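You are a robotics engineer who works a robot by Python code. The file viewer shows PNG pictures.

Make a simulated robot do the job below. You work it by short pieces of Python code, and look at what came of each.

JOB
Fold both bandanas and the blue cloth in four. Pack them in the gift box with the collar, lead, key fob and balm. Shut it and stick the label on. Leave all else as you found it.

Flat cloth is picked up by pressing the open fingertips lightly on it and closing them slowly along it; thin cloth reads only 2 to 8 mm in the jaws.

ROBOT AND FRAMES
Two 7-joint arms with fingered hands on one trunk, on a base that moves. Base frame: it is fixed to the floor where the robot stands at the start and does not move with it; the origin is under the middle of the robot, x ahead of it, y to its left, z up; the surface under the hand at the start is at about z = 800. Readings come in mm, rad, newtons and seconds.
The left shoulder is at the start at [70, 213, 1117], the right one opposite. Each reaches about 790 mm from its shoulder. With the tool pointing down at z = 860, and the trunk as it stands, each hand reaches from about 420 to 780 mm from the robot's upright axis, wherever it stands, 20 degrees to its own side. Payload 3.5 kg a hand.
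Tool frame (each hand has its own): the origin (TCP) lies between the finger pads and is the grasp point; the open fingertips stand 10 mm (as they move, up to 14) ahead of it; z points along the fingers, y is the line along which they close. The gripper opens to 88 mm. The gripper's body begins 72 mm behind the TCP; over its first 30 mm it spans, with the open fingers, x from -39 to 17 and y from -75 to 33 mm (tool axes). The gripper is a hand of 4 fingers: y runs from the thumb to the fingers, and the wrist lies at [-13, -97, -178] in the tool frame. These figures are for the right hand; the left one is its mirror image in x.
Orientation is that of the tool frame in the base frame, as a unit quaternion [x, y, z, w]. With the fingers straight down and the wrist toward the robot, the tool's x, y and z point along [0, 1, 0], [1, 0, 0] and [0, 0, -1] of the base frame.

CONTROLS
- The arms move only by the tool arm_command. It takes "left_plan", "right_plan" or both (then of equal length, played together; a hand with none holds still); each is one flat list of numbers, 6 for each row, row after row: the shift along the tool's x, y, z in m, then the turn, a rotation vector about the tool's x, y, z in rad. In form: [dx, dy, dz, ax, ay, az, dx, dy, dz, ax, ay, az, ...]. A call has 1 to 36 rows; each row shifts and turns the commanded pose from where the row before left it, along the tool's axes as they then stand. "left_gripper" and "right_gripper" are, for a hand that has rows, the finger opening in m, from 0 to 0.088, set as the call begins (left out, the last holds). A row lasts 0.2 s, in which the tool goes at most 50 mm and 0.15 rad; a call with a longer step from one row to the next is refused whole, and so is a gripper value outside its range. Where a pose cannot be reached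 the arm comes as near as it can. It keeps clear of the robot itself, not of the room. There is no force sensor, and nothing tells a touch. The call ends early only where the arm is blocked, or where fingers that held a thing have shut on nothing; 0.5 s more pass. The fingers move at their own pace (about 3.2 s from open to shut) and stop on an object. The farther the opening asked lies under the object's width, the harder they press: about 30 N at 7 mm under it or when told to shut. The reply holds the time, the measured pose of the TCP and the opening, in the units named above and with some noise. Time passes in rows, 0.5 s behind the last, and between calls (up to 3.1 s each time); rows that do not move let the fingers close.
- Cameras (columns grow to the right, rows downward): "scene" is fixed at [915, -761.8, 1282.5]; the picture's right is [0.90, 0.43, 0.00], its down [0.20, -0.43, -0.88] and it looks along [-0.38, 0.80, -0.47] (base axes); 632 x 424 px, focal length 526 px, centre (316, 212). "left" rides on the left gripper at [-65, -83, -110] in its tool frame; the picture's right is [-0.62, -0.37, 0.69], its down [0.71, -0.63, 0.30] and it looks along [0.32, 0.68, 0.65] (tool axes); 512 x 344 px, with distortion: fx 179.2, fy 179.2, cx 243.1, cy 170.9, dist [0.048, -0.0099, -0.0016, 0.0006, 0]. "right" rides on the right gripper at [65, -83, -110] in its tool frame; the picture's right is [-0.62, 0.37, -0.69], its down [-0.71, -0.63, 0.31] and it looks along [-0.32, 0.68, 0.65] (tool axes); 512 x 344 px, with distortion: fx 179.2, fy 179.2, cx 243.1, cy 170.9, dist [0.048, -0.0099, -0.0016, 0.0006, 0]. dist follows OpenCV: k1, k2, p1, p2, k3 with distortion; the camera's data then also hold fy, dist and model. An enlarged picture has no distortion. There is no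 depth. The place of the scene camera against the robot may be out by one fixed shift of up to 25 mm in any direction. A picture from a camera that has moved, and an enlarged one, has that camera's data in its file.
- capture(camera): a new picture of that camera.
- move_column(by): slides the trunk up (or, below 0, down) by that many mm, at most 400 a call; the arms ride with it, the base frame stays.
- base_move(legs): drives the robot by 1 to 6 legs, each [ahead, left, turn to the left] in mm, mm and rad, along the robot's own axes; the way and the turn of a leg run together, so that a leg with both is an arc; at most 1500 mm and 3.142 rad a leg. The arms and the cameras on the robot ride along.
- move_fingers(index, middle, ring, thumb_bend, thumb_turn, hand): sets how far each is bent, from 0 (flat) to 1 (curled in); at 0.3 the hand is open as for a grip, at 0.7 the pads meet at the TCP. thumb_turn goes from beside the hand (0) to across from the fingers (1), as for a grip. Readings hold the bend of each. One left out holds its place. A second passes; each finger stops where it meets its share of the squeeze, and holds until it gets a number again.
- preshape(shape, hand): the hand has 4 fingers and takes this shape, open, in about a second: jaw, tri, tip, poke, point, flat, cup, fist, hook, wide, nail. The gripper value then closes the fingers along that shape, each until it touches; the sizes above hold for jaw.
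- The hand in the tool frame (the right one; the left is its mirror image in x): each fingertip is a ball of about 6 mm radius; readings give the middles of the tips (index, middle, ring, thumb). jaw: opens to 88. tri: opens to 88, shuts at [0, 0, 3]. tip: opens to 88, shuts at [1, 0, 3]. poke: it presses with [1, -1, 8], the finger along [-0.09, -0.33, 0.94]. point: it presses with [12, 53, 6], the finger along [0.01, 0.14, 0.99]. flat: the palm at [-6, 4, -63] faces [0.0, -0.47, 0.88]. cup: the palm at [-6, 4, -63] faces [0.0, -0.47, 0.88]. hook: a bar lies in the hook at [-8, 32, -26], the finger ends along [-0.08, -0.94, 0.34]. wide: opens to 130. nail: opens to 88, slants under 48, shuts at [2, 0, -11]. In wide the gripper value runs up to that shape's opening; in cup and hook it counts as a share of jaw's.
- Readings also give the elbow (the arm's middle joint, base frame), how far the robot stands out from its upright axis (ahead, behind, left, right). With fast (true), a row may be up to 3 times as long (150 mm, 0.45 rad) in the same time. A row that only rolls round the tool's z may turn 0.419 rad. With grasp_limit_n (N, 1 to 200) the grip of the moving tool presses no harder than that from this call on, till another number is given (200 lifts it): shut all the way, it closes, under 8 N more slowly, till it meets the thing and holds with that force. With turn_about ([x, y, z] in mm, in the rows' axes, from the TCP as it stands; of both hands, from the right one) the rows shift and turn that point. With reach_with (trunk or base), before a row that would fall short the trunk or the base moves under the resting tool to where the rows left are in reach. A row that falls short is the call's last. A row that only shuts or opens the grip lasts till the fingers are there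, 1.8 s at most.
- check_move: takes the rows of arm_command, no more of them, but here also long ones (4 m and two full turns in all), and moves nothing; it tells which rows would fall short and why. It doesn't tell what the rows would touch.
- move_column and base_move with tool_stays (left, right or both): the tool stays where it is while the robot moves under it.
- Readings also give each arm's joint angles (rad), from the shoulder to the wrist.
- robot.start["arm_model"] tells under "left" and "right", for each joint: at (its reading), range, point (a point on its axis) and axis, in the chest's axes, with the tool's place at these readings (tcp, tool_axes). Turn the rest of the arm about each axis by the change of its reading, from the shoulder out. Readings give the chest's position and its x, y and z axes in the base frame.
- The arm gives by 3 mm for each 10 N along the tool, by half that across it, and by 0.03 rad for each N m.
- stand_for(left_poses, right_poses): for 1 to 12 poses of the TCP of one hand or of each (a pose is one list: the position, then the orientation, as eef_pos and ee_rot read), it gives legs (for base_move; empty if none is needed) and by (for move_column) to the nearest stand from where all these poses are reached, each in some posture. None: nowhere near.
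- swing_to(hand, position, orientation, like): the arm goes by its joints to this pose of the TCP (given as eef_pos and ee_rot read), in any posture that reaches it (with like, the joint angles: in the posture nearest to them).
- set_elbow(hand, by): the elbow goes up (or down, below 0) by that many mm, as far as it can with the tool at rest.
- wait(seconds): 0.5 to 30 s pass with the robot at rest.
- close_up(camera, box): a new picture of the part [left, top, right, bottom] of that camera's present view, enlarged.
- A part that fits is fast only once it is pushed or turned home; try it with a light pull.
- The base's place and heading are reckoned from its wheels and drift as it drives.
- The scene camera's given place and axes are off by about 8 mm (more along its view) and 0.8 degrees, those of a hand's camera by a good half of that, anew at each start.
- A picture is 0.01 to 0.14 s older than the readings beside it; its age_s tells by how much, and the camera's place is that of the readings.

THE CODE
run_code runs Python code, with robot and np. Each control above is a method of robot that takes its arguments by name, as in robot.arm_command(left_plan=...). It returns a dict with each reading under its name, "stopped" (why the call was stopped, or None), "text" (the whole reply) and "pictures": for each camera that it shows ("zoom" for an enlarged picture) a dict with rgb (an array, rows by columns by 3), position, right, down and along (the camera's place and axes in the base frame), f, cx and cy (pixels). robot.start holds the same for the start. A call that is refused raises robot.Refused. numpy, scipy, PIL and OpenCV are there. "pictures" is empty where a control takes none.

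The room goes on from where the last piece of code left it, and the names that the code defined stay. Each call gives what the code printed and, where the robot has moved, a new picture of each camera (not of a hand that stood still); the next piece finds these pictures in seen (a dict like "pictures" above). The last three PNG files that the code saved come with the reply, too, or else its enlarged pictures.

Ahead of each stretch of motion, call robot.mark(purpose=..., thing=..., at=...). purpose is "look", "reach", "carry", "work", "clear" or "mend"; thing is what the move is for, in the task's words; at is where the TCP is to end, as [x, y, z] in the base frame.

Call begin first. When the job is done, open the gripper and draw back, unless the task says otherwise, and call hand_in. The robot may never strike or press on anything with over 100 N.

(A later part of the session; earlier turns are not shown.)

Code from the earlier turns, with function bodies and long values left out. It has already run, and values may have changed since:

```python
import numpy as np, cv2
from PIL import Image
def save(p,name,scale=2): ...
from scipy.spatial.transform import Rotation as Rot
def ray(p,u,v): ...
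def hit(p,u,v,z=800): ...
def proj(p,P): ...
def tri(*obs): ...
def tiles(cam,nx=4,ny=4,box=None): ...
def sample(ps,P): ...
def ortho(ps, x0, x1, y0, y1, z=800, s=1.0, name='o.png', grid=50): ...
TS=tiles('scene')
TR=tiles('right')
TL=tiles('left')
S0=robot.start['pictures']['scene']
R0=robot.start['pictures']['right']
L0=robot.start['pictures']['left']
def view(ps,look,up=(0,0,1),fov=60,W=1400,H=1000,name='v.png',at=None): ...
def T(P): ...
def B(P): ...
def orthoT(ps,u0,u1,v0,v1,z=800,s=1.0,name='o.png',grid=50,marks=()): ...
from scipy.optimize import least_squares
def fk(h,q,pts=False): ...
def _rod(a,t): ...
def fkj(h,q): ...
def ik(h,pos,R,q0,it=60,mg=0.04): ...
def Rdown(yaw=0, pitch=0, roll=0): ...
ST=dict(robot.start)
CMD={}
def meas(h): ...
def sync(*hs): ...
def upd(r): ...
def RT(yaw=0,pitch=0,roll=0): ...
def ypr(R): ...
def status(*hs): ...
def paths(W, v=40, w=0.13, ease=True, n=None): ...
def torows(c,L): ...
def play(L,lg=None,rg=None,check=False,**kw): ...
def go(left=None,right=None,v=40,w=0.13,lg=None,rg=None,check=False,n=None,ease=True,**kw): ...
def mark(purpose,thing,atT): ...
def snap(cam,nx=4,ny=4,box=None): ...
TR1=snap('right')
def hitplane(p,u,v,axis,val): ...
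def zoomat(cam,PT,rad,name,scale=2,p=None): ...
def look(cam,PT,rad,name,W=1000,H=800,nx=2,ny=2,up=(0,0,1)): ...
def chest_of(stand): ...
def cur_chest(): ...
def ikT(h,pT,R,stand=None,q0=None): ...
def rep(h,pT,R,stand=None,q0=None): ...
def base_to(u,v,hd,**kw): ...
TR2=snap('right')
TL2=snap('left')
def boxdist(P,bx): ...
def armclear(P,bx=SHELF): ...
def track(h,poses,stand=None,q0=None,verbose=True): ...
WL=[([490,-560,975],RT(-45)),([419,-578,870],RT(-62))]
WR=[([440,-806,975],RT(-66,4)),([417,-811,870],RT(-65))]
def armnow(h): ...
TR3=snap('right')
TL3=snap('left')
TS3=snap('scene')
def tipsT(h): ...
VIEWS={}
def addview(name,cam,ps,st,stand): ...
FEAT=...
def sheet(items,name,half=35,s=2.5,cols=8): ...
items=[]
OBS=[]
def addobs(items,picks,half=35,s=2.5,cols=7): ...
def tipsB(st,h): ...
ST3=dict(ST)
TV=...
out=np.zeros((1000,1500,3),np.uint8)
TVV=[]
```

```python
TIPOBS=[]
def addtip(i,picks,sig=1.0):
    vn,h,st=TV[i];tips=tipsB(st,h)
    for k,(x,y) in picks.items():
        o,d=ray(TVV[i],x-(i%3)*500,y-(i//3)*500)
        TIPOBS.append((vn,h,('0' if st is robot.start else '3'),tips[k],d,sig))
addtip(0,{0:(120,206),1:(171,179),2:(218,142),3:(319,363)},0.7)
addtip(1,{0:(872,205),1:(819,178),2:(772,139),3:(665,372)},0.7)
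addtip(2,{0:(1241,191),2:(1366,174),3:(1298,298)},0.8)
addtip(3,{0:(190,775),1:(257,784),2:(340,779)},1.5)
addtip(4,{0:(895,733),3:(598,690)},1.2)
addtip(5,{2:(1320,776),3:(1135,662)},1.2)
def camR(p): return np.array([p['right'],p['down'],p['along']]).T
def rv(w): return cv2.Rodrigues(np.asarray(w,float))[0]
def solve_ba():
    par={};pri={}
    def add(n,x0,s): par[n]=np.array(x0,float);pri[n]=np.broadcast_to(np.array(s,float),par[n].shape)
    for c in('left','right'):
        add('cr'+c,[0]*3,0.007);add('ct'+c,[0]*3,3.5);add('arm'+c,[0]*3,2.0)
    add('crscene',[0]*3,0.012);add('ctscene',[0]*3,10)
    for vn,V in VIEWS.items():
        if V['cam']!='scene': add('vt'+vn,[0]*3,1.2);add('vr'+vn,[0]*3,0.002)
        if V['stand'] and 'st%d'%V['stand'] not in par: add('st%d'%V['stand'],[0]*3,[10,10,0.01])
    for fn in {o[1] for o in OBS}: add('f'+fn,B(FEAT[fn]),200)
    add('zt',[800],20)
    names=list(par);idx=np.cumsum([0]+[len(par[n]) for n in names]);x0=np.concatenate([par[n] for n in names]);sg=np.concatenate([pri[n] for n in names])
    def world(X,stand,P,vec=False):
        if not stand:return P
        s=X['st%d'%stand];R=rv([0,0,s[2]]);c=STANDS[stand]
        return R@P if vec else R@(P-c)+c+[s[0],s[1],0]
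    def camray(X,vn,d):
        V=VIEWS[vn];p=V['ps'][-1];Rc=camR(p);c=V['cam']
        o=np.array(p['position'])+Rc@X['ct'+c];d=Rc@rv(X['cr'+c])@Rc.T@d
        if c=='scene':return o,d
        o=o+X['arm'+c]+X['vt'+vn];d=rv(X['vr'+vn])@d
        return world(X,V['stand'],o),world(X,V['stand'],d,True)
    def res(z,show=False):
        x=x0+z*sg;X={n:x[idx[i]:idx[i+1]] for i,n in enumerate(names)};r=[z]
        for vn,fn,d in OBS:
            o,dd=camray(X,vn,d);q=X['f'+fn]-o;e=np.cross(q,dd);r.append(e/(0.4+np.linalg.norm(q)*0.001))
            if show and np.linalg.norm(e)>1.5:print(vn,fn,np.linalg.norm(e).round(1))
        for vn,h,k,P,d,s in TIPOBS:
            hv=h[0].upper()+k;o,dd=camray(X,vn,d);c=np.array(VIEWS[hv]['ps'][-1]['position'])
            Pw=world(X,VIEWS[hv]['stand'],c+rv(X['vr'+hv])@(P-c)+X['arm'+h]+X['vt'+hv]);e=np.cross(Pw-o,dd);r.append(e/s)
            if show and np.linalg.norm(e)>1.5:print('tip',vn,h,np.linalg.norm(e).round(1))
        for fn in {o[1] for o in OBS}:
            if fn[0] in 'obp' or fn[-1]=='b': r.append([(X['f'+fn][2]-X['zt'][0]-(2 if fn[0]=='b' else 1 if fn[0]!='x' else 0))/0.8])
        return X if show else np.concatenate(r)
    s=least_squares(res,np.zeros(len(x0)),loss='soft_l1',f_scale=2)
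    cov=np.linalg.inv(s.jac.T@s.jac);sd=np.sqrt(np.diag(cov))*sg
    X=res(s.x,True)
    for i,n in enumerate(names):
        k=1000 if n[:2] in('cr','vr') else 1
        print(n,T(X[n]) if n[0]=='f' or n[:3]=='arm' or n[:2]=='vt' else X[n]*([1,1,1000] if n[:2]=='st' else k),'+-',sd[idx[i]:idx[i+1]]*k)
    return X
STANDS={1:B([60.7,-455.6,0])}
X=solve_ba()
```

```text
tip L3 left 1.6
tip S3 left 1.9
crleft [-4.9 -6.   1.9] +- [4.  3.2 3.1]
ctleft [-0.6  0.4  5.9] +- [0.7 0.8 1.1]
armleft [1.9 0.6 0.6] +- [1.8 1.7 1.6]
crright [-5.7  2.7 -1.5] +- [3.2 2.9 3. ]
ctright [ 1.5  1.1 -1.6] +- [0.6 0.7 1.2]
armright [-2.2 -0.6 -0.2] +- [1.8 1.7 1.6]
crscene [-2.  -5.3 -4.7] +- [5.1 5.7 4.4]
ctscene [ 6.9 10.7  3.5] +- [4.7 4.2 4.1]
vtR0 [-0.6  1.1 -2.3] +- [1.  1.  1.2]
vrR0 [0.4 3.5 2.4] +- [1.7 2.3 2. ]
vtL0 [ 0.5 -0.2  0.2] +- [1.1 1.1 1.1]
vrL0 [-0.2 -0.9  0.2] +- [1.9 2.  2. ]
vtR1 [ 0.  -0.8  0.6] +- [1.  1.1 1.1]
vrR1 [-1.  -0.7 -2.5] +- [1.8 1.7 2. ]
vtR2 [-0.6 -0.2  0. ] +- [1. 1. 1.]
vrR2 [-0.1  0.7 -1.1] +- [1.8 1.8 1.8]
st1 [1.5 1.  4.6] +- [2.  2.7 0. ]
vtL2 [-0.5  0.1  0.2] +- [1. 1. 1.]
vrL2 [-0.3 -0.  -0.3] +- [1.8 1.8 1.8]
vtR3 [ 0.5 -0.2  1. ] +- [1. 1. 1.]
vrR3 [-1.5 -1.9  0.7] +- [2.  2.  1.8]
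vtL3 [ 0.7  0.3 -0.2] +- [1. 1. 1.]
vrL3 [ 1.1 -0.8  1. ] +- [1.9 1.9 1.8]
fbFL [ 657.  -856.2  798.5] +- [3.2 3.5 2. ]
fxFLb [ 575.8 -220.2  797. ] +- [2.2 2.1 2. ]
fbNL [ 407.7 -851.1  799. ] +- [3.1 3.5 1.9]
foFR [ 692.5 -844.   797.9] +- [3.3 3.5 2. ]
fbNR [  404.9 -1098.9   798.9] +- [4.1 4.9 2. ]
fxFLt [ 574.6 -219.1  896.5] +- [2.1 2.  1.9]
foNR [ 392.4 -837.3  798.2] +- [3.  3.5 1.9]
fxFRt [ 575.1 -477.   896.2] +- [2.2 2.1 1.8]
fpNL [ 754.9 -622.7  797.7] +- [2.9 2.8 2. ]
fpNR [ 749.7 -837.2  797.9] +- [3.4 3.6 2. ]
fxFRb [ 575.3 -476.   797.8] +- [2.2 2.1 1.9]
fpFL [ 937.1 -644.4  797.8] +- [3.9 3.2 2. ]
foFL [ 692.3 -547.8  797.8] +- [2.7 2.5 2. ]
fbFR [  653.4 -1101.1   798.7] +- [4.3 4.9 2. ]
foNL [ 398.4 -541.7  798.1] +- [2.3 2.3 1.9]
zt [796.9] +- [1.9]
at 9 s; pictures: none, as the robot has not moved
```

```python
CAL={c:(X['cr'+c].copy(),X['ct'+c].copy()) for c in('left','right','scene')}
OFF={h:X['arm'+h].copy() for h in('left','right')}
ZT=797.0
def fix(p,cam):
    if p.get('fixed'):return p
    q=dict(p);Rc=camR(p);R2=Rc@rv(CAL[cam][0])
    q['position']=np.array(p['position'])+Rc@CAL[cam][1]+(OFF[cam] if cam in OFF else 0)
    q['right'],q['down'],q['along']=R2.T;q['fixed']=True
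    return q
_tiles=tiles
def tiles(cam,nx=4,ny=4,box=None): return [fix(p,cam) for p in _tiles(cam,nx,ny,box)]
def cap(cam): return fix(robot.capture(camera=cam)['pictures'][cam],cam)
def snap(cam,nx=4,ny=4,box=None): return tiles(cam,nx,ny,box)+[cap(cam)]
def look(cam,PT,rad,name,W=1000,H=800,nx=2,ny=2,up=(0,0,1),gamma=1):
    p=cap(cam)
    c=B(PT);o=np.array(p['position']);dist=np.linalg.norm(c-o)
    fov=2*np.degrees(np.arctan(rad/dist))
    V=view([p],None,at=c,fov=fov,W=20,H=int(20*H/W),name=None,up=up)
    pts=np.array([o+500*ray(V,a,b)[1] for a in np.linspace(0,20,5) for b in np.linspace(0,int(20*H/W),5)])
    uv=proj(p,pts);h_,w_=p['rgb'].shape[:2]
    if np.all(np.isnan(uv)): ps=[p]
    else:
        l,t=np.nanmin(uv,0);r,b=np.nanmax(uv,0)
        bx=(max(0,l),max(0,t),min(w_,r),min(h_,b))
        ps=(tiles(cam,nx,ny,bx) if bx[2]-bx[0]>8 and bx[3]-bx[1]>8 else [])+[p]
    V=view(ps,None,at=c,fov=fov,W=W,H=H,name=None,up=up);V['tiles']=ps
    if gamma!=1:V['rgb']=np.clip(255*(V['rgb']/255.)**gamma,0,255).astype(np.uint8)
    if name:Image.fromarray(V['rgb']).save(name)
    return V
def meas(h): return np.array(ST[h+'_eef_pos'],float)+OFF[h],Rot.from_quat(ST[h+'_ee_rot']).as_matrix()
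for h in CMD: CMD[h]=(CMD[h][0]+OFF[h],CMD[h][1])
def cmdT(h): return T(CMD[h][0])
def side(*Vs,name='a.png'):
    ims=[v['rgb'] if isinstance(v,dict) else v for v in Vs];H=max(i.shape[0] for i in ims)
    Image.fromarray(np.hstack([np.pad(i,((0,H-i.shape[0]),(0,4),(0,0))) for i in ims])).save(name)
TR3f=[fix(p,'right') for p in TR3];TL3f=[fix(p,'left') for p in TL3]
orthoT(TR3f,350,480,-890,-750,z=798,s=5,name='a.png',grid=10,marks=tipsT('right'))
orthoT(TL3f,350,480,-650,-510,z=798,s=5,name='b.png',grid=10,marks=tipsT('left'))
print(tipsT('left'),tipsT('right'));status()
```

```text
[[ 429.2 -604.2  867.2]
 [ 442.2 -597.5  867.1]
 [ 454.2 -590.6  869.9]
 [ 407.2 -551.5  867.7]] [[ 432.4 -834.8  867.1]
 [ 420.5 -840.7  867. ]
 [ 407.6 -846.   870.8]
 [ 404.  -785.   868.1]]
left T [ 420.7 -577.   870.2] ypr [-61.8  -0.1   0. ] w 44.4 err [-0.2  0.4 -0.4] elb [ 402.8 -327.  1295.2] q [2.29, 0.02, 0.76, 2.23, 0.29, 0.39, -0.47]
right T [ 416.2 -811.1  870.1] ypr [-65.1   0.    0.1] w 44.4 err [1.4 0.5 0.3] elb [ 292.4 -786.9 1299. ] q [2.34, 0.26, 0.46, 2.29, 1.05, 0.21, 1.04]
t 8.9 stopped None base T [  60.7 -455.6] -12.4 chest z 1116.4
at 9 s; pictures: a.png, b.png
```

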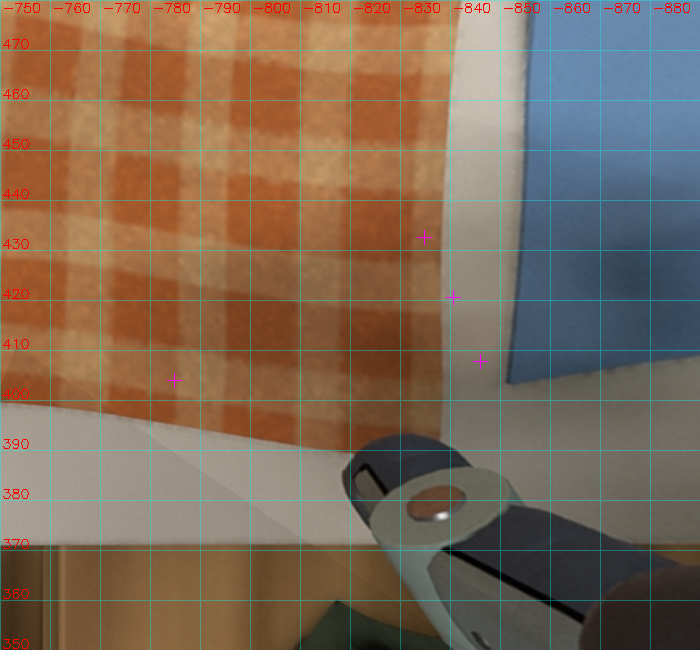

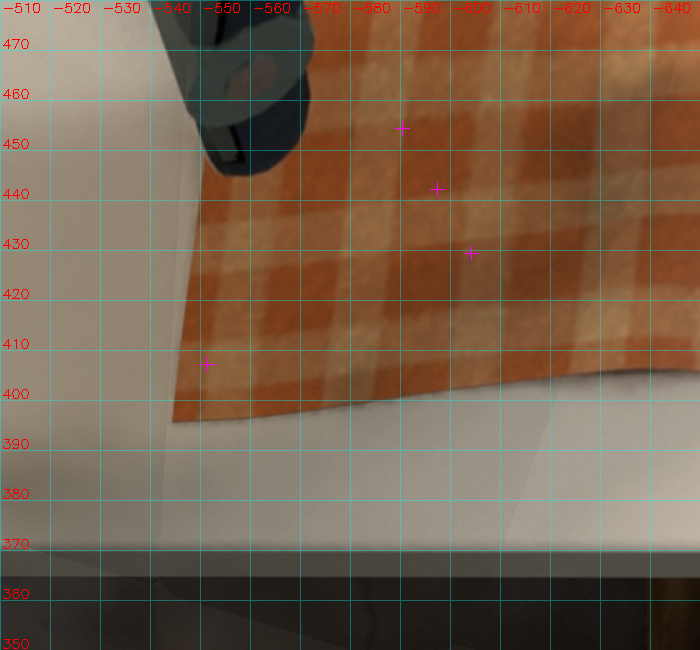

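```python
mark('reach','orange bandana',[409,-806,805])
go(left=[([412,-579.5,825],RT(-74)),([412,-579.5,805],RT(-74))],right=[([409,-806,825],RT(-72)),([409,-806,805],RT(-72))],v=[25,10])
status();print(ST['left_fingertips'],ST['right_fingertips'],ST['left_bend'],ST['right_bend'])
def both(rad=70,name='a.png',W=700,H=600,g=0.8):
    Vs=[look(h,T(meas(h)[0]),rad,None,W=W,H=H,gamma=g) for h in('left','right')];side(*Vs,name=name);return Vs
both();
```

```text
left T [ 412.  -579.5  808.7] ypr [-73.7   0.1  -0.1] w 44.4 err [-0.  -0.   3.7] elb [ 439.  -330.2 1234.9] q [2.06, 0.03, 0.66, 2.13, 0.11, 0.42, -0.86]
right T [ 410.4 -805.1  806. ] ypr [-71.9  -0.    0. ] w 44.4 err [1.4 0.9 1. ] elb [ 337.8 -767.8 1243.9] q [2.11, 0.15, 0.43, 2.18, 1.05, 0.26, 1.24]
t 10.4 stopped None base T [  60.7 -455.6] -12.4 chest z 1117.0
[[-5.3, 28.0, 3.0], [9.3, 28.2, 3.1], [23.2, 27.8, 0.3], [0.2, -28.9, 2.6]] [[4.7, 28.4, 3.0], [-8.6, 28.7, 3.1], [-22.5, 28.1, -0.7], [-0.1, -28.8, 2.0]] [0.5, 0.5, 0.5, 0.5, 1.0] [0.5, 0.5, 0.5, 0.5, 1.0]
at 10 s; pictures: scene, right, left, a.png
```

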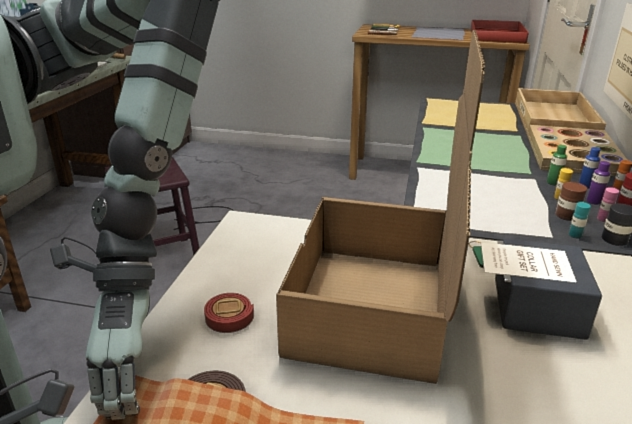

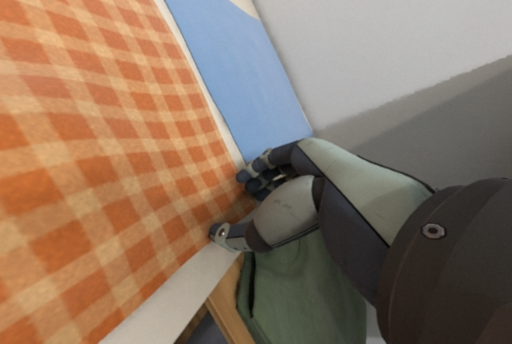

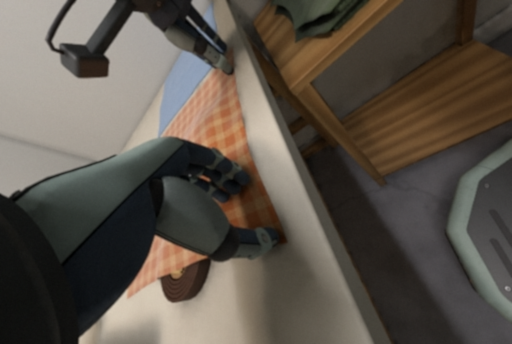

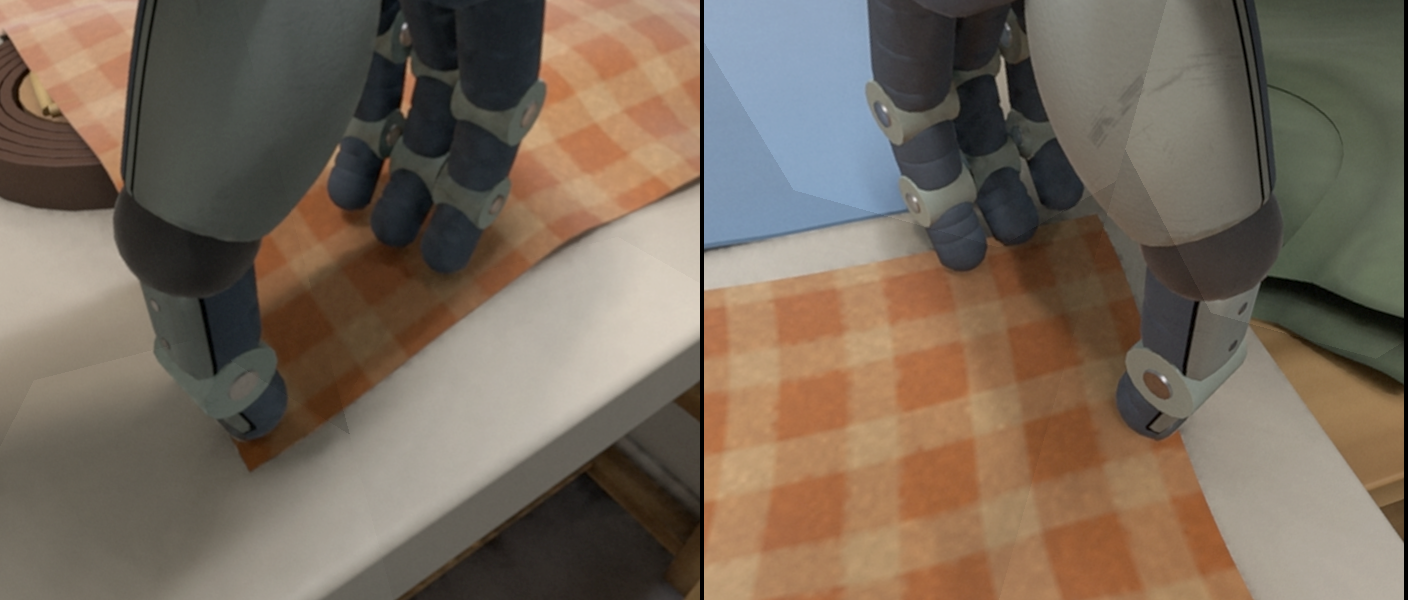

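```python
def hold(hs,n,d=None,**kw):
    # n rows; d: optional {hand: shift in table axes} spread over the first row(s)
    L={}
    for h in hs:
        p,R=CMD[h];s=B(d[h]) if d and h in d else np.zeros(3)
        L[h]=[(p+s,R)]*n
    return play(L,**kw)
mark('work','orange bandana',[409,-806,803])
hold(['left','right'],9,{'right':[0,0,-2],'left':[0,0,0.5]},lg=0,rg=0)
status();print(ST['left_fingertips'],ST['right_fingertips'])
both();
```

```text
left T [ 412.3 -579.   809.7] ypr [-73.7  -0.2  -0.2] w 8.8 err [0.3 0.5 4.2] elb [ 437.9 -330.2 1236.1] q [2.06, 0.02, 0.66, 2.12, 0.11, 0.41, -0.86]
right T [ 410.5 -804.3  806.3] ypr [-71.8  -0.1   0.1] w 4.8 err [1.5 1.7 3.3] elb [ 337.7 -768.8 1244. ] q [2.11, 0.16, 0.43, 2.18, 1.05, 0.26, 1.23]
t 12.7 stopped None base T [  60.7 -455.6] -12.4 chest z 1116.7
[[-5.1, 21.8, 3.7], [9.6, 1.2, 3.9], [22.9, -1.2, 1.0], [0.8, -12.1, 2.7]] [[4.7, -1.4, 2.0], [-8.8, 0.1, 3.2], [-23.1, -1.7, 1.5], [0.5, -22.6, 3.1]]
at 13 s; pictures: scene, right, left, a.png
```

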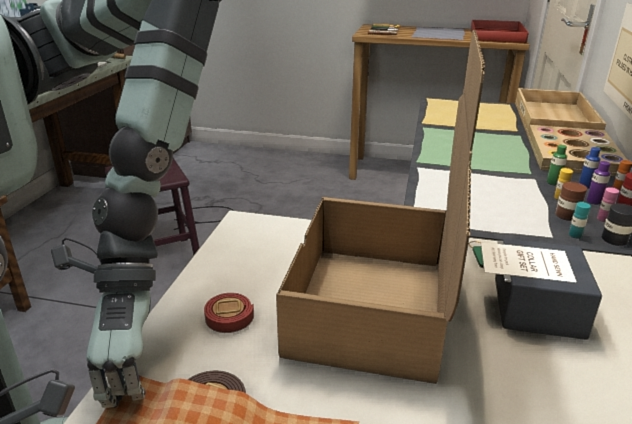

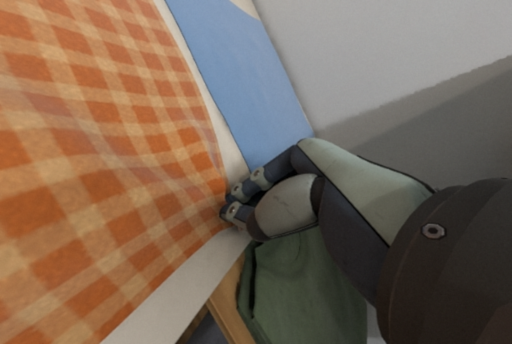

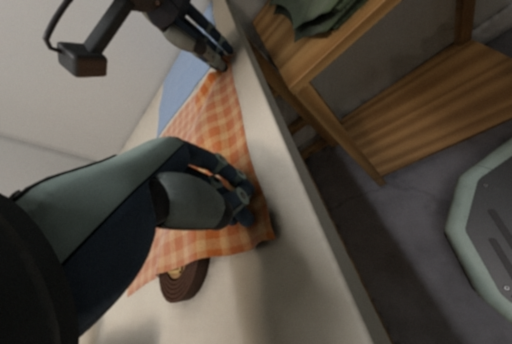

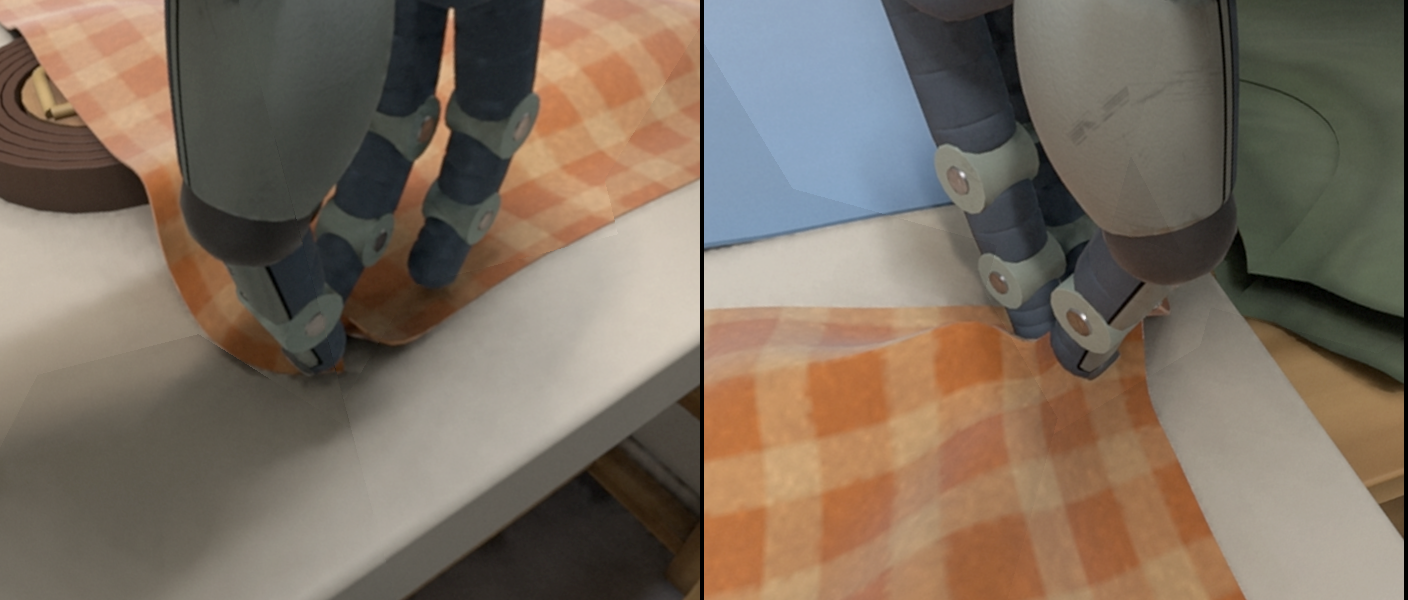

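```python
hold(['left','right'],4,{'right':[0,0,2.5],'left':[0,0,3.2]})
status();print(ST['left_fingertips'],ST['right_fingertips'])
both();
```

```text
left T [ 412.3 -580.4  810.3] ypr [-73.7   0.2  -0.2] w 0.0 err [ 0.3 -0.9  1.6] elb [ 438.2 -329.2 1236. ] q [2.06, 0.03, 0.66, 2.13, 0.11, 0.42, -0.86]
right T [ 410.3 -804.7  806.2] ypr [-71.9  -0.    0. ] w 0.0 err [1.3 1.3 0.7] elb [ 338.3 -766.7 1245. ] q [2.11, 0.15, 0.43, 2.19, 1.06, 0.26, 1.24]
t 14.8 stopped None base T [  60.7 -455.7] -12.4 chest z 1116.6
[[-5.7, 8.0, 5.3], [8.3, -4.3, 1.5], [22.9, -3.0, 0.2], [-1.2, 0.1, 3.2]] [[4.8, -2.7, 2.2], [-9.4, -4.2, 0.9], [-23.1, -1.7, 1.5], [0.7, -10.9, 2.8]]
at 16 s; pictures: scene, a.png
```

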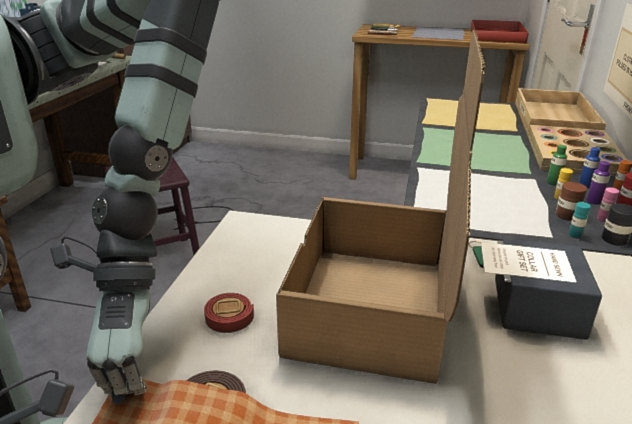

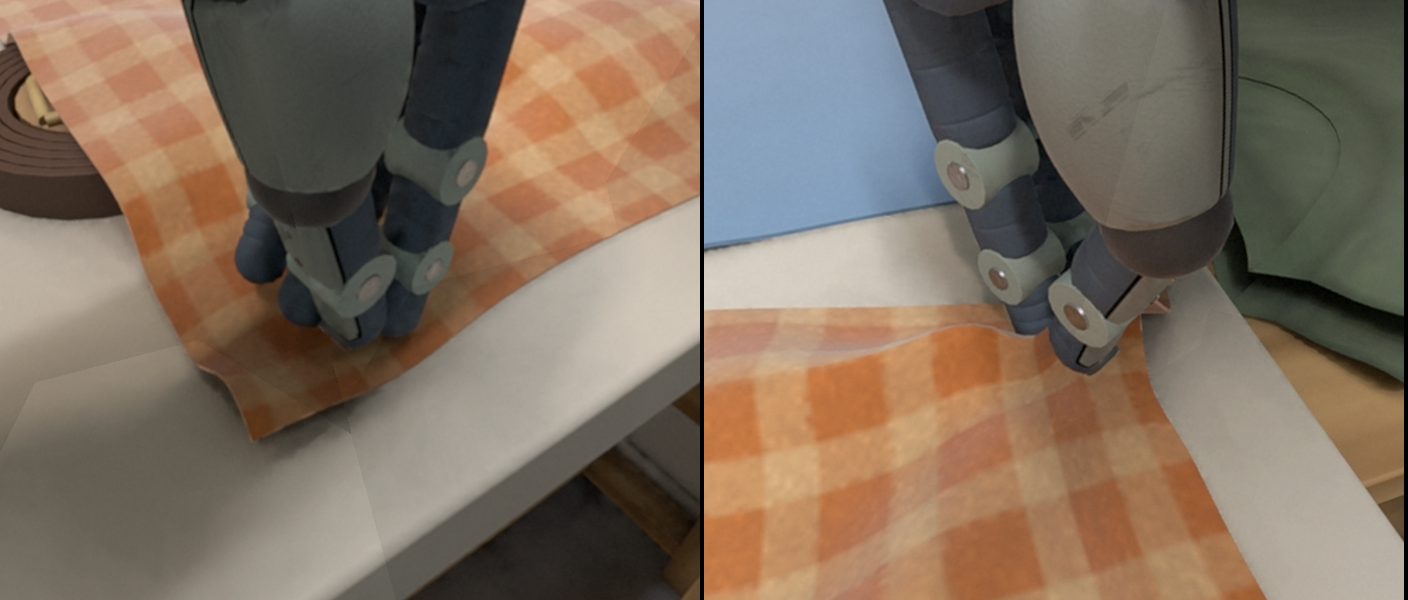

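```python
pr=T(meas('right')[0]);pl=T(meas('left')[0])
side(look('right',pr+[0,5,-5],35,None,W=700,H=600,gamma=0.6,nx=1,ny=1),look('left',pr+[10,0,0],60,None,W=700,H=600,gamma=0.7,nx=1,ny=1),name='a.png')
look('scene',pl+[20,0,0],90,'b.png',gamma=0.8);
```

```text
at 19 s; pictures: a.png, b.png
```

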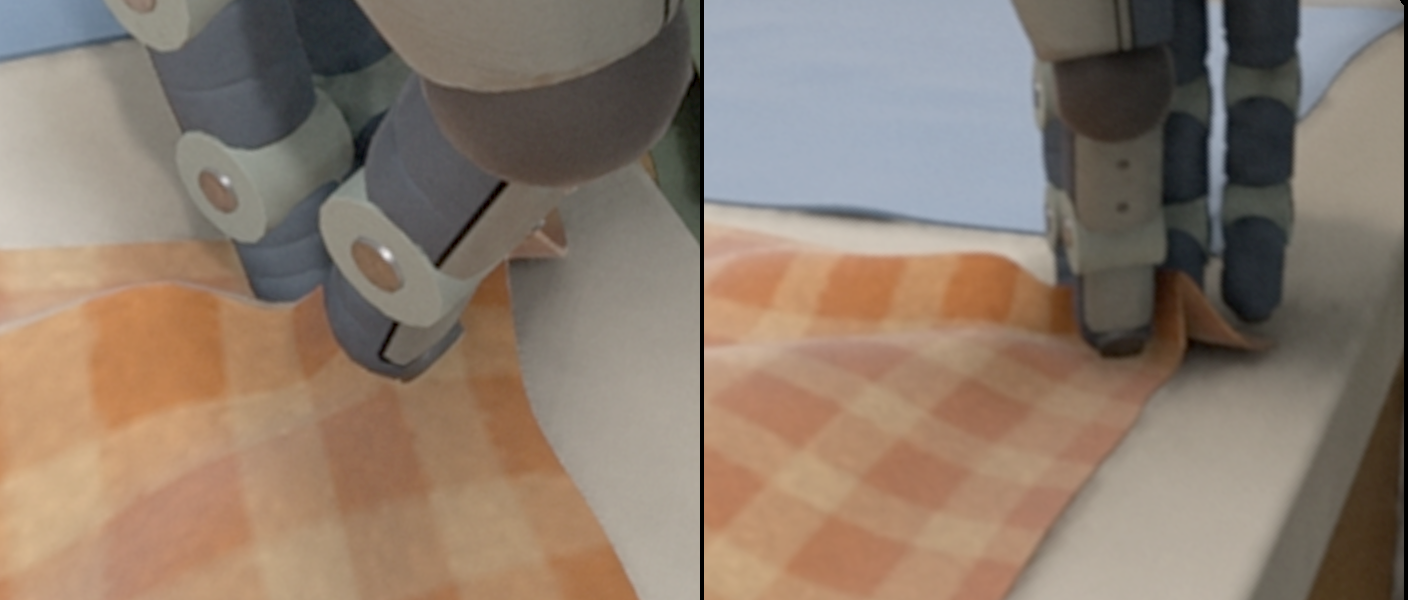

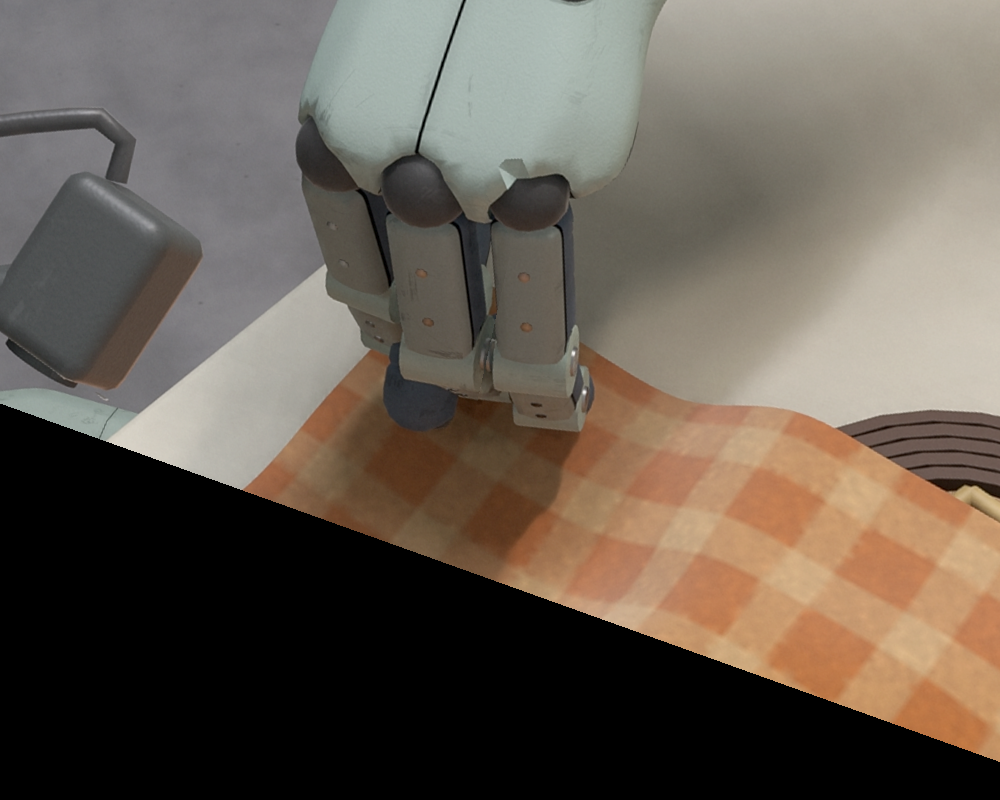

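```python
mark('mend','orange bandana',[412,-584,820])
go(left=[([412,-584,820],RT(-74))],lg=54,n=7,ease=False)
status()
TL=snap('left',3,3,(130,100,400,344))
orthoT(TL,350,480,-650,-510,z=798,s=5,name='b.png',grid=10,marks=tipsT('left'));print(tipsT('left'))
```

```text
left T [ 411.4 -583.2  820.2] ypr [-73.7  -0.2  -0.2] w 54.0 err [-0.6  0.8  0.2] elb [ 432.9 -329.7 1246. ] q [2.1, 0.02, 0.68, 2.14, 0.13, 0.4, -0.83]
right T [ 410.4 -805.4  806.1] ypr [-71.9  -0.    0. ] w 0.0 err [1.4 0.6 0.6] elb [ 337.  -767.4 1245. ] q [2.11, 0.15, 0.43, 2.19, 1.05, 0.26, 1.24]
t 21.6 stopped None base T [  60.7 -455.6] -12.4 chest z 1116.6
[[ 415.7 -616.6  816.9]
 [ 429.5 -612.1  817.1]
 [ 442.7 -608.1  819.8]
 [ 402.4 -549.8  817.4]]
at 22 s; pictures: scene, left, b.png
```

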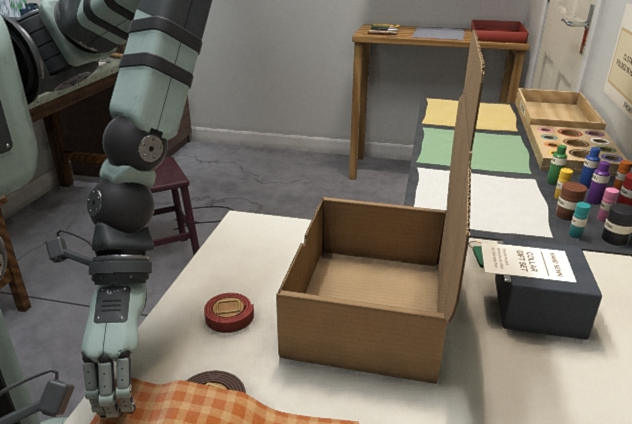

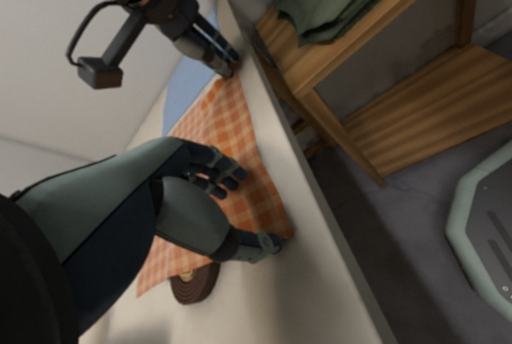

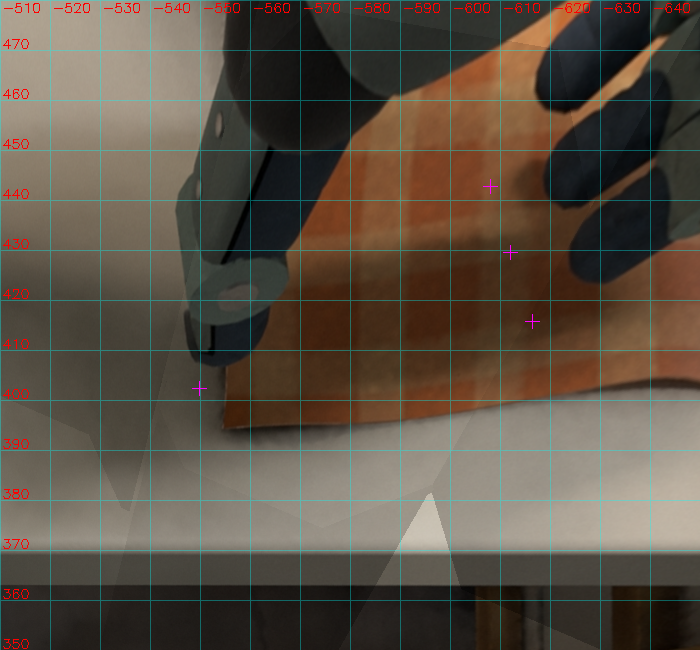

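```python
mark('mend','orange bandana',[412,-594,807])
go(left=[([412,-593,815],None),([412,-594,807.3],None)],v=7)
status('left');print(ST['left_fingertips'])
hold(['left'],9,lg=0)
status('left');print(ST['left_fingertips'])
pl=T(meas('left')[0])
side(look('left',pl+[0,5,-5],45,None,W=700,H=600,gamma=0.6,nx=1,ny=1),look('scene',pl+[10,0,0],60,None,W=700,H=600,gamma=0.7,nx=1,ny=1),name='a.png')
```

```text
left T [ 411.4 -593.2  809. ] ypr [-73.7   0.1  -0.3] w 54.0 err [-0.6  0.8  1.7] elb [ 435.3 -341.8 1235. ] q [2.06, -0.01, 0.68, 2.09, 0.13, 0.41, -0.82]
t 22.9 stopped None base T [  60.7 -455.6] -12.4 chest z 1116.7
[[-5.3, 33.2, 3.3], [9.2, 32.8, 3.0], [23.0, 32.7, 0.3], [0.7, -34.6, 2.9]]
left T [ 411.4 -594.7  810. ] ypr [-73.7   0.3  -0.1] w 2.8 err [-0.6 -0.7  2.7] elb [ 435.3 -341.8 1235. ] q [2.06, -0.01, 0.68, 2.09, 0.12, 0.41, -0.82]
t 27.6 stopped None base T [  60.7 -455.6] -12.4 chest z 1116.6
[[-6.7, 13.0, 2.0], [9.5, 11.6, 3.9], [23.4, 4.8, -0.6], [0.2, 7.5, -0.5]]
at 28 s; pictures: scene, left, a.png
```

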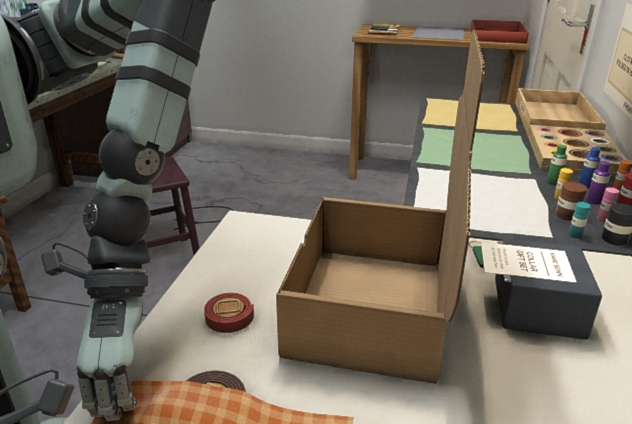

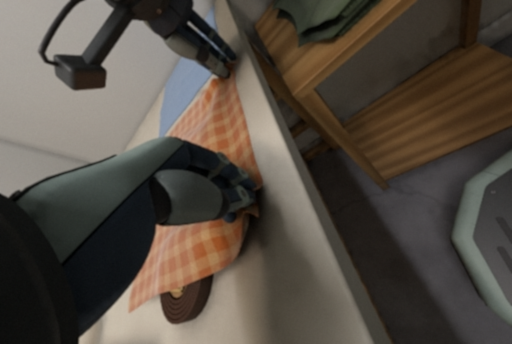

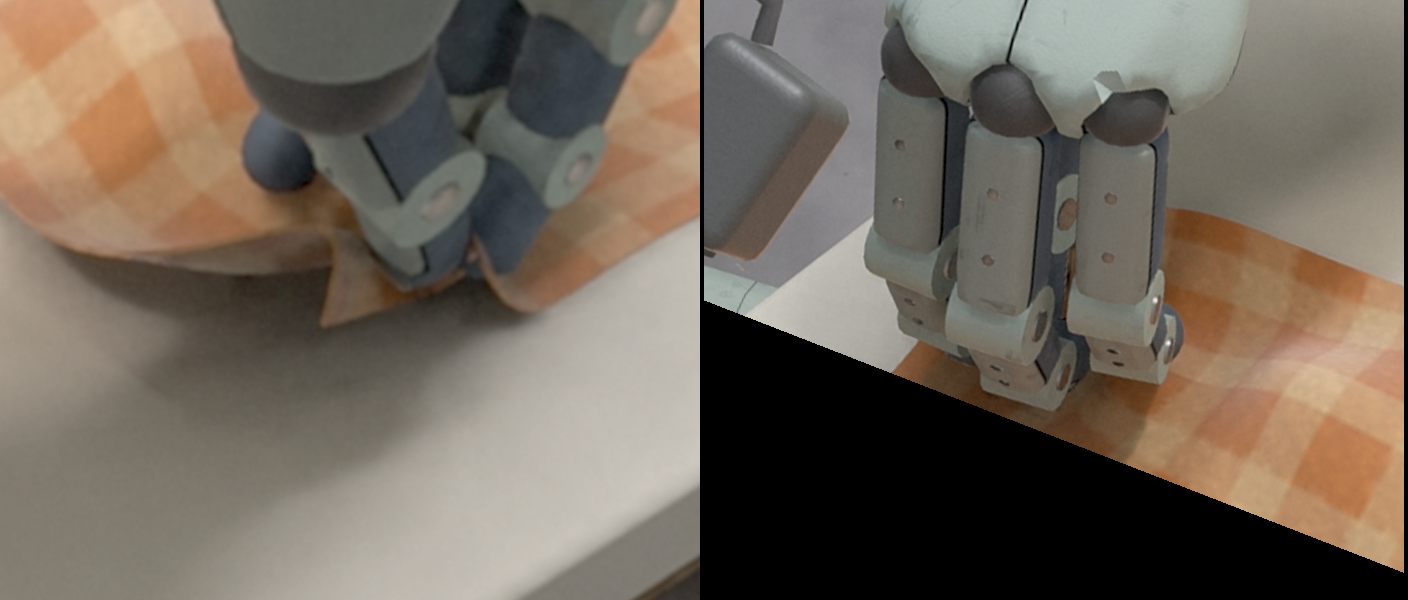

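```python
mark('work','orange bandana',[445,-810,875])
go(left=[([413,-592,820],None),([445,-580,875],None)],right=[([410,-806,817],None),([443,-811,875],RT(-68))],v=[7,18])
status();print(ST['left_fingertips'],ST['right_fingertips'])
both(110);
```

```text
left T [ 444.  -583.1  876.7] ypr [-73.9   0.6  -0.1] w 0.4 err [-1.  -3.1  1.7] elb [ 416.1 -301.2 1285.1] q [2.25, 0.11, 0.7, 2.12, 0.13, 0.21, -0.81]
right T [ 444.4 -806.7  873.6] ypr [-68.2  -0.7   0.1] w 0.0 err [ 1.4  4.3 -1.4] elb [ 299.2 -775.2 1298. ] q [2.33, 0.21, 0.47, 2.16, 1.03, 0.1, 1.01]
t 29.5 stopped None base T [  60.6 -455.7] -12.4 chest z 1116.5
[[-7.7, 19.0, 2.3], [9.3, 6.8, 2.2], [23.2, 7.8, -0.3], [-2.8, 12.1, -2.6]] [[4.8, -2.7, 2.2], [-9.2, -4.9, 0.4], [-23.1, -1.7, 1.5], [0.7, -10.7, 1.2]]
at 30 s; pictures: scene, right, left, a.png
```

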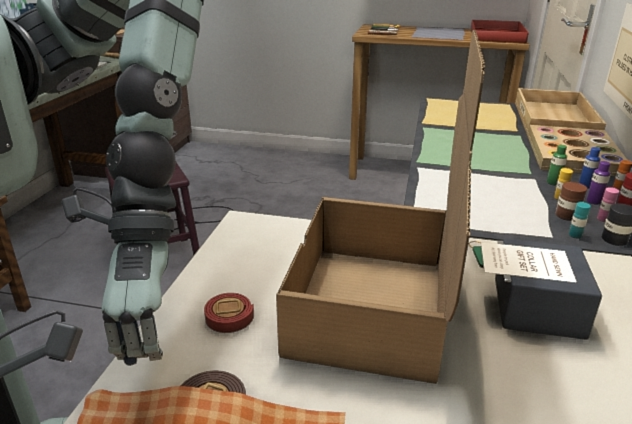

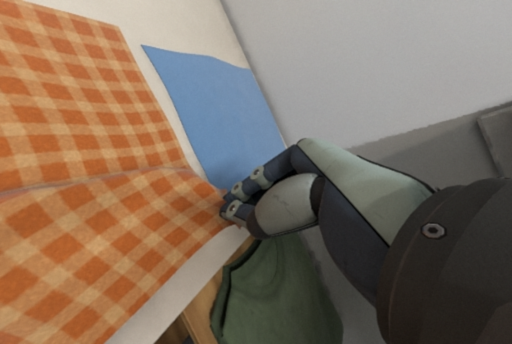

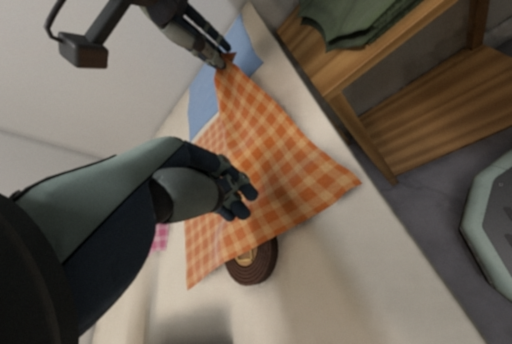

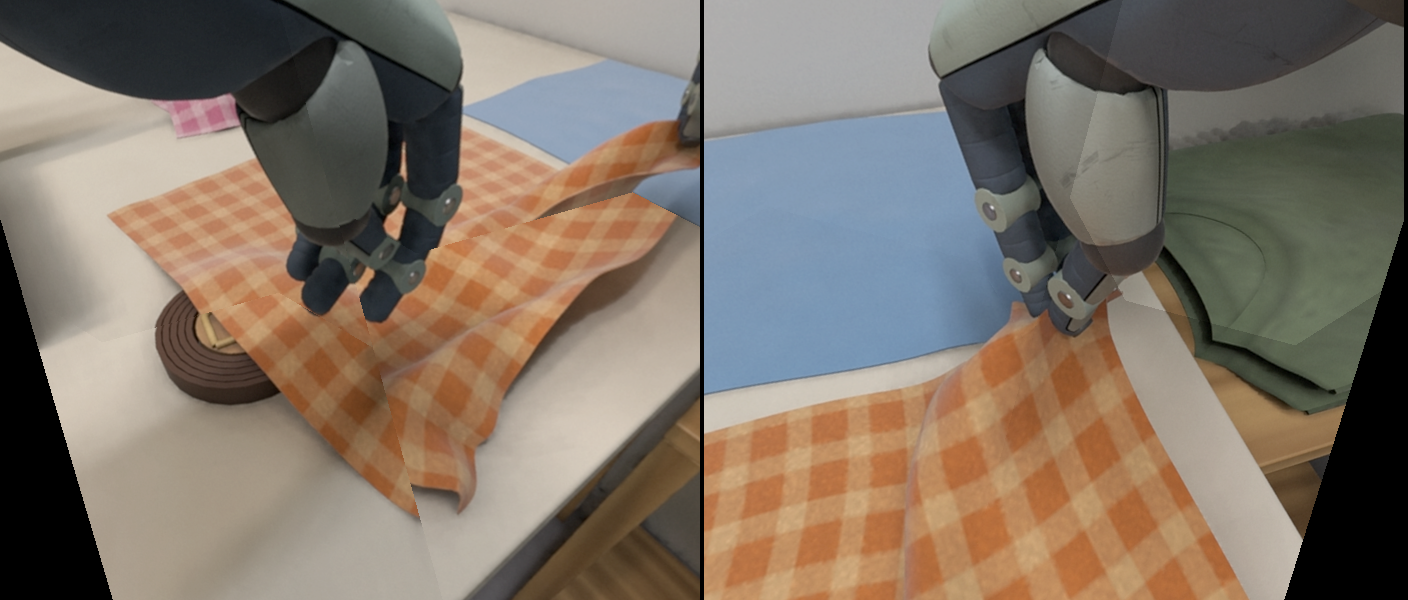

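```python
mark('mend','orange bandana',[445,-580,875])
upd(robot.preshape(shape='tip',hand='left'))
status();print(ST['left_fingertips'],ST['right_fingertips'])
TL=snap('left',4,3,(100,0,420,344))
orthoT(TL,340,720,-880,-500,z=798,s=2.4,name='b.png',grid=20,marks=tipsT('left'));
```

```text
left T [ 444.2 -578.7  875.4] ypr [-73.8  -0.1   0.1] w 74.4 err [-0.8  1.3  0.4] elb [ 415.2 -300.1 1286. ] q [2.25, 0.11, 0.7, 2.12, 0.14, 0.2, -0.81]
right T [ 443.9 -810.3  874.8] ypr [-68.3  -0.1  -0.1] w 0.0 err [ 0.9  0.7 -0.2] elb [ 299.2 -775.2 1298. ] q [2.33, 0.21, 0.46, 2.16, 1.03, 0.1, 1.01]
t 31.0 stopped None base T [  60.7 -455.6] -12.4 chest z 1116.6
[[-2.6, 46.8, 1.7], [8.8, -3.9, -37.0], [20.6, -5.6, -42.7], [4.4, -45.0, 1.8]] [[4.6, -2.2, 1.5], [-9.0, -5.0, 2.3], [-23.1, -1.7, 1.5], [0.6, -10.4, 3.0]]
at 32 s; pictures: scene, left, b.png
```

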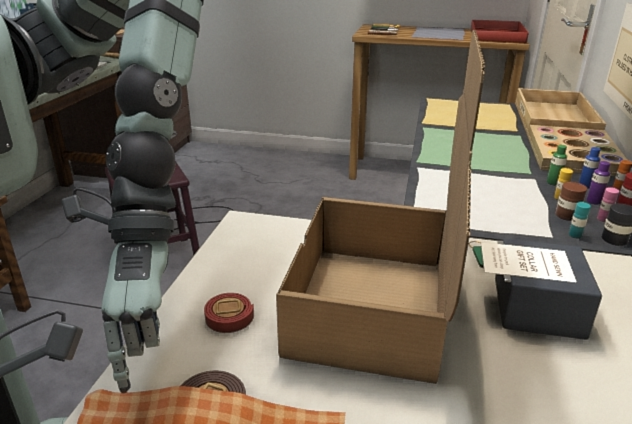

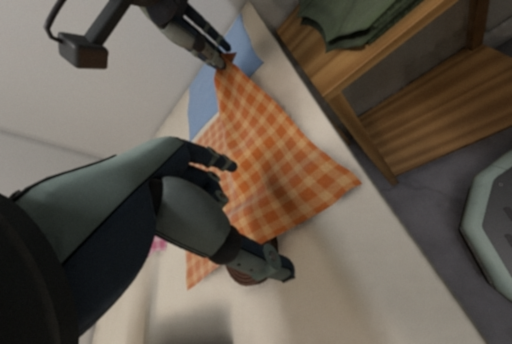

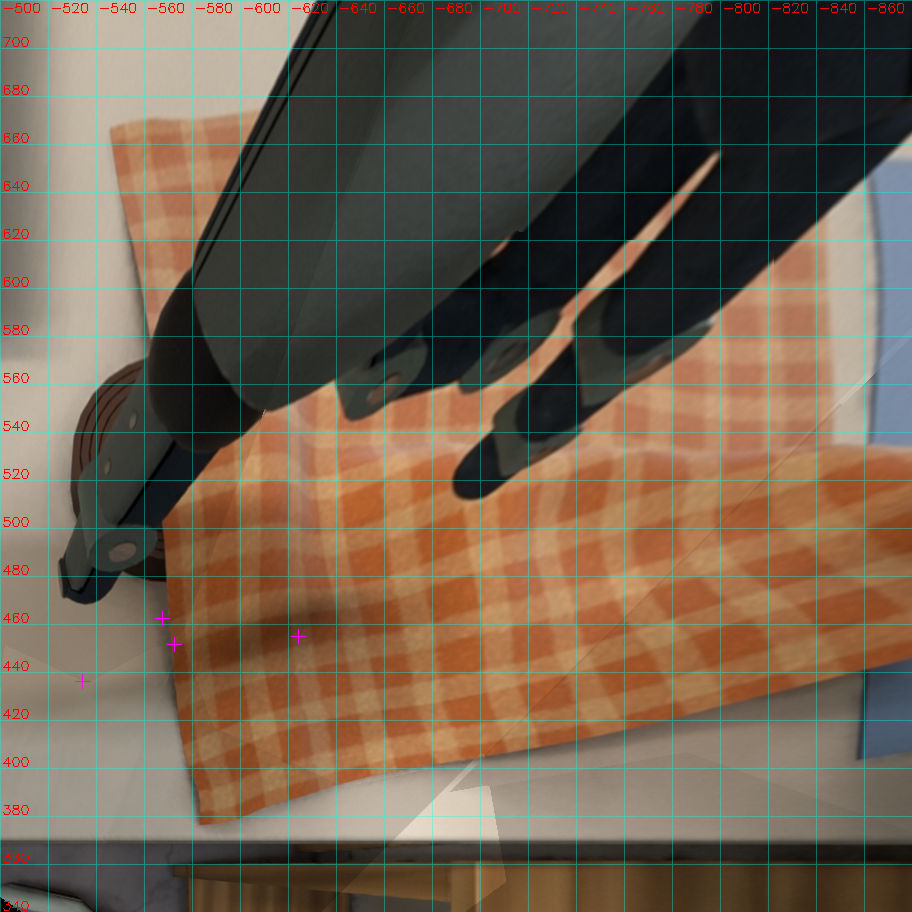

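```python
mark('mend','orange bandana',[393,-617,825])
go(left=[([393,-617,826],RT(-72))],right=[([428,-782,835],RT(-70))],v=14,lg=44)
status();print(ST['left_fingertips'],tipsT('left')[[0,3]])
TL=snap('left',3,3,(130,20,400,300))
orthoT(TL,340,500,-720,-540,z=798,s=5,name='b.png',grid=10,marks=tipsT('left')[[0,3]]);
```

```text
left T [ 392.  -616.7  826. ] ypr [-72.   -0.   -0.1] w 42.4 err [-1.   0.3  0. ] elb [ 419.5 -364.4 1249. ] q [2.11, -0.1, 0.78, 2.1, 0.23, 0.42, -0.65]
right T [ 429.6 -781.8  834.8] ypr [-70.2   0.    0.1] w 0.0 err [ 1.6  0.2 -0.2] elb [ 330.6 -751.5 1267. ] q [2.19, 0.12, 0.51, 2.17, 1.08, 0.15, 1.22]
t 33.5 stopped None base T [  60.7 -455.6] -12.4 chest z 1116.8
[[0.0, 27.9, 2.1], [7.0, -2.8, -39.8], [21.3, -5.4, -46.3], [-0.5, -28.1, 2.5]] [[ 400.6 -643.2  823.9]
 [ 382.9 -590.1  823.6]]
at 34 s; pictures: scene, right, left, b.png
```

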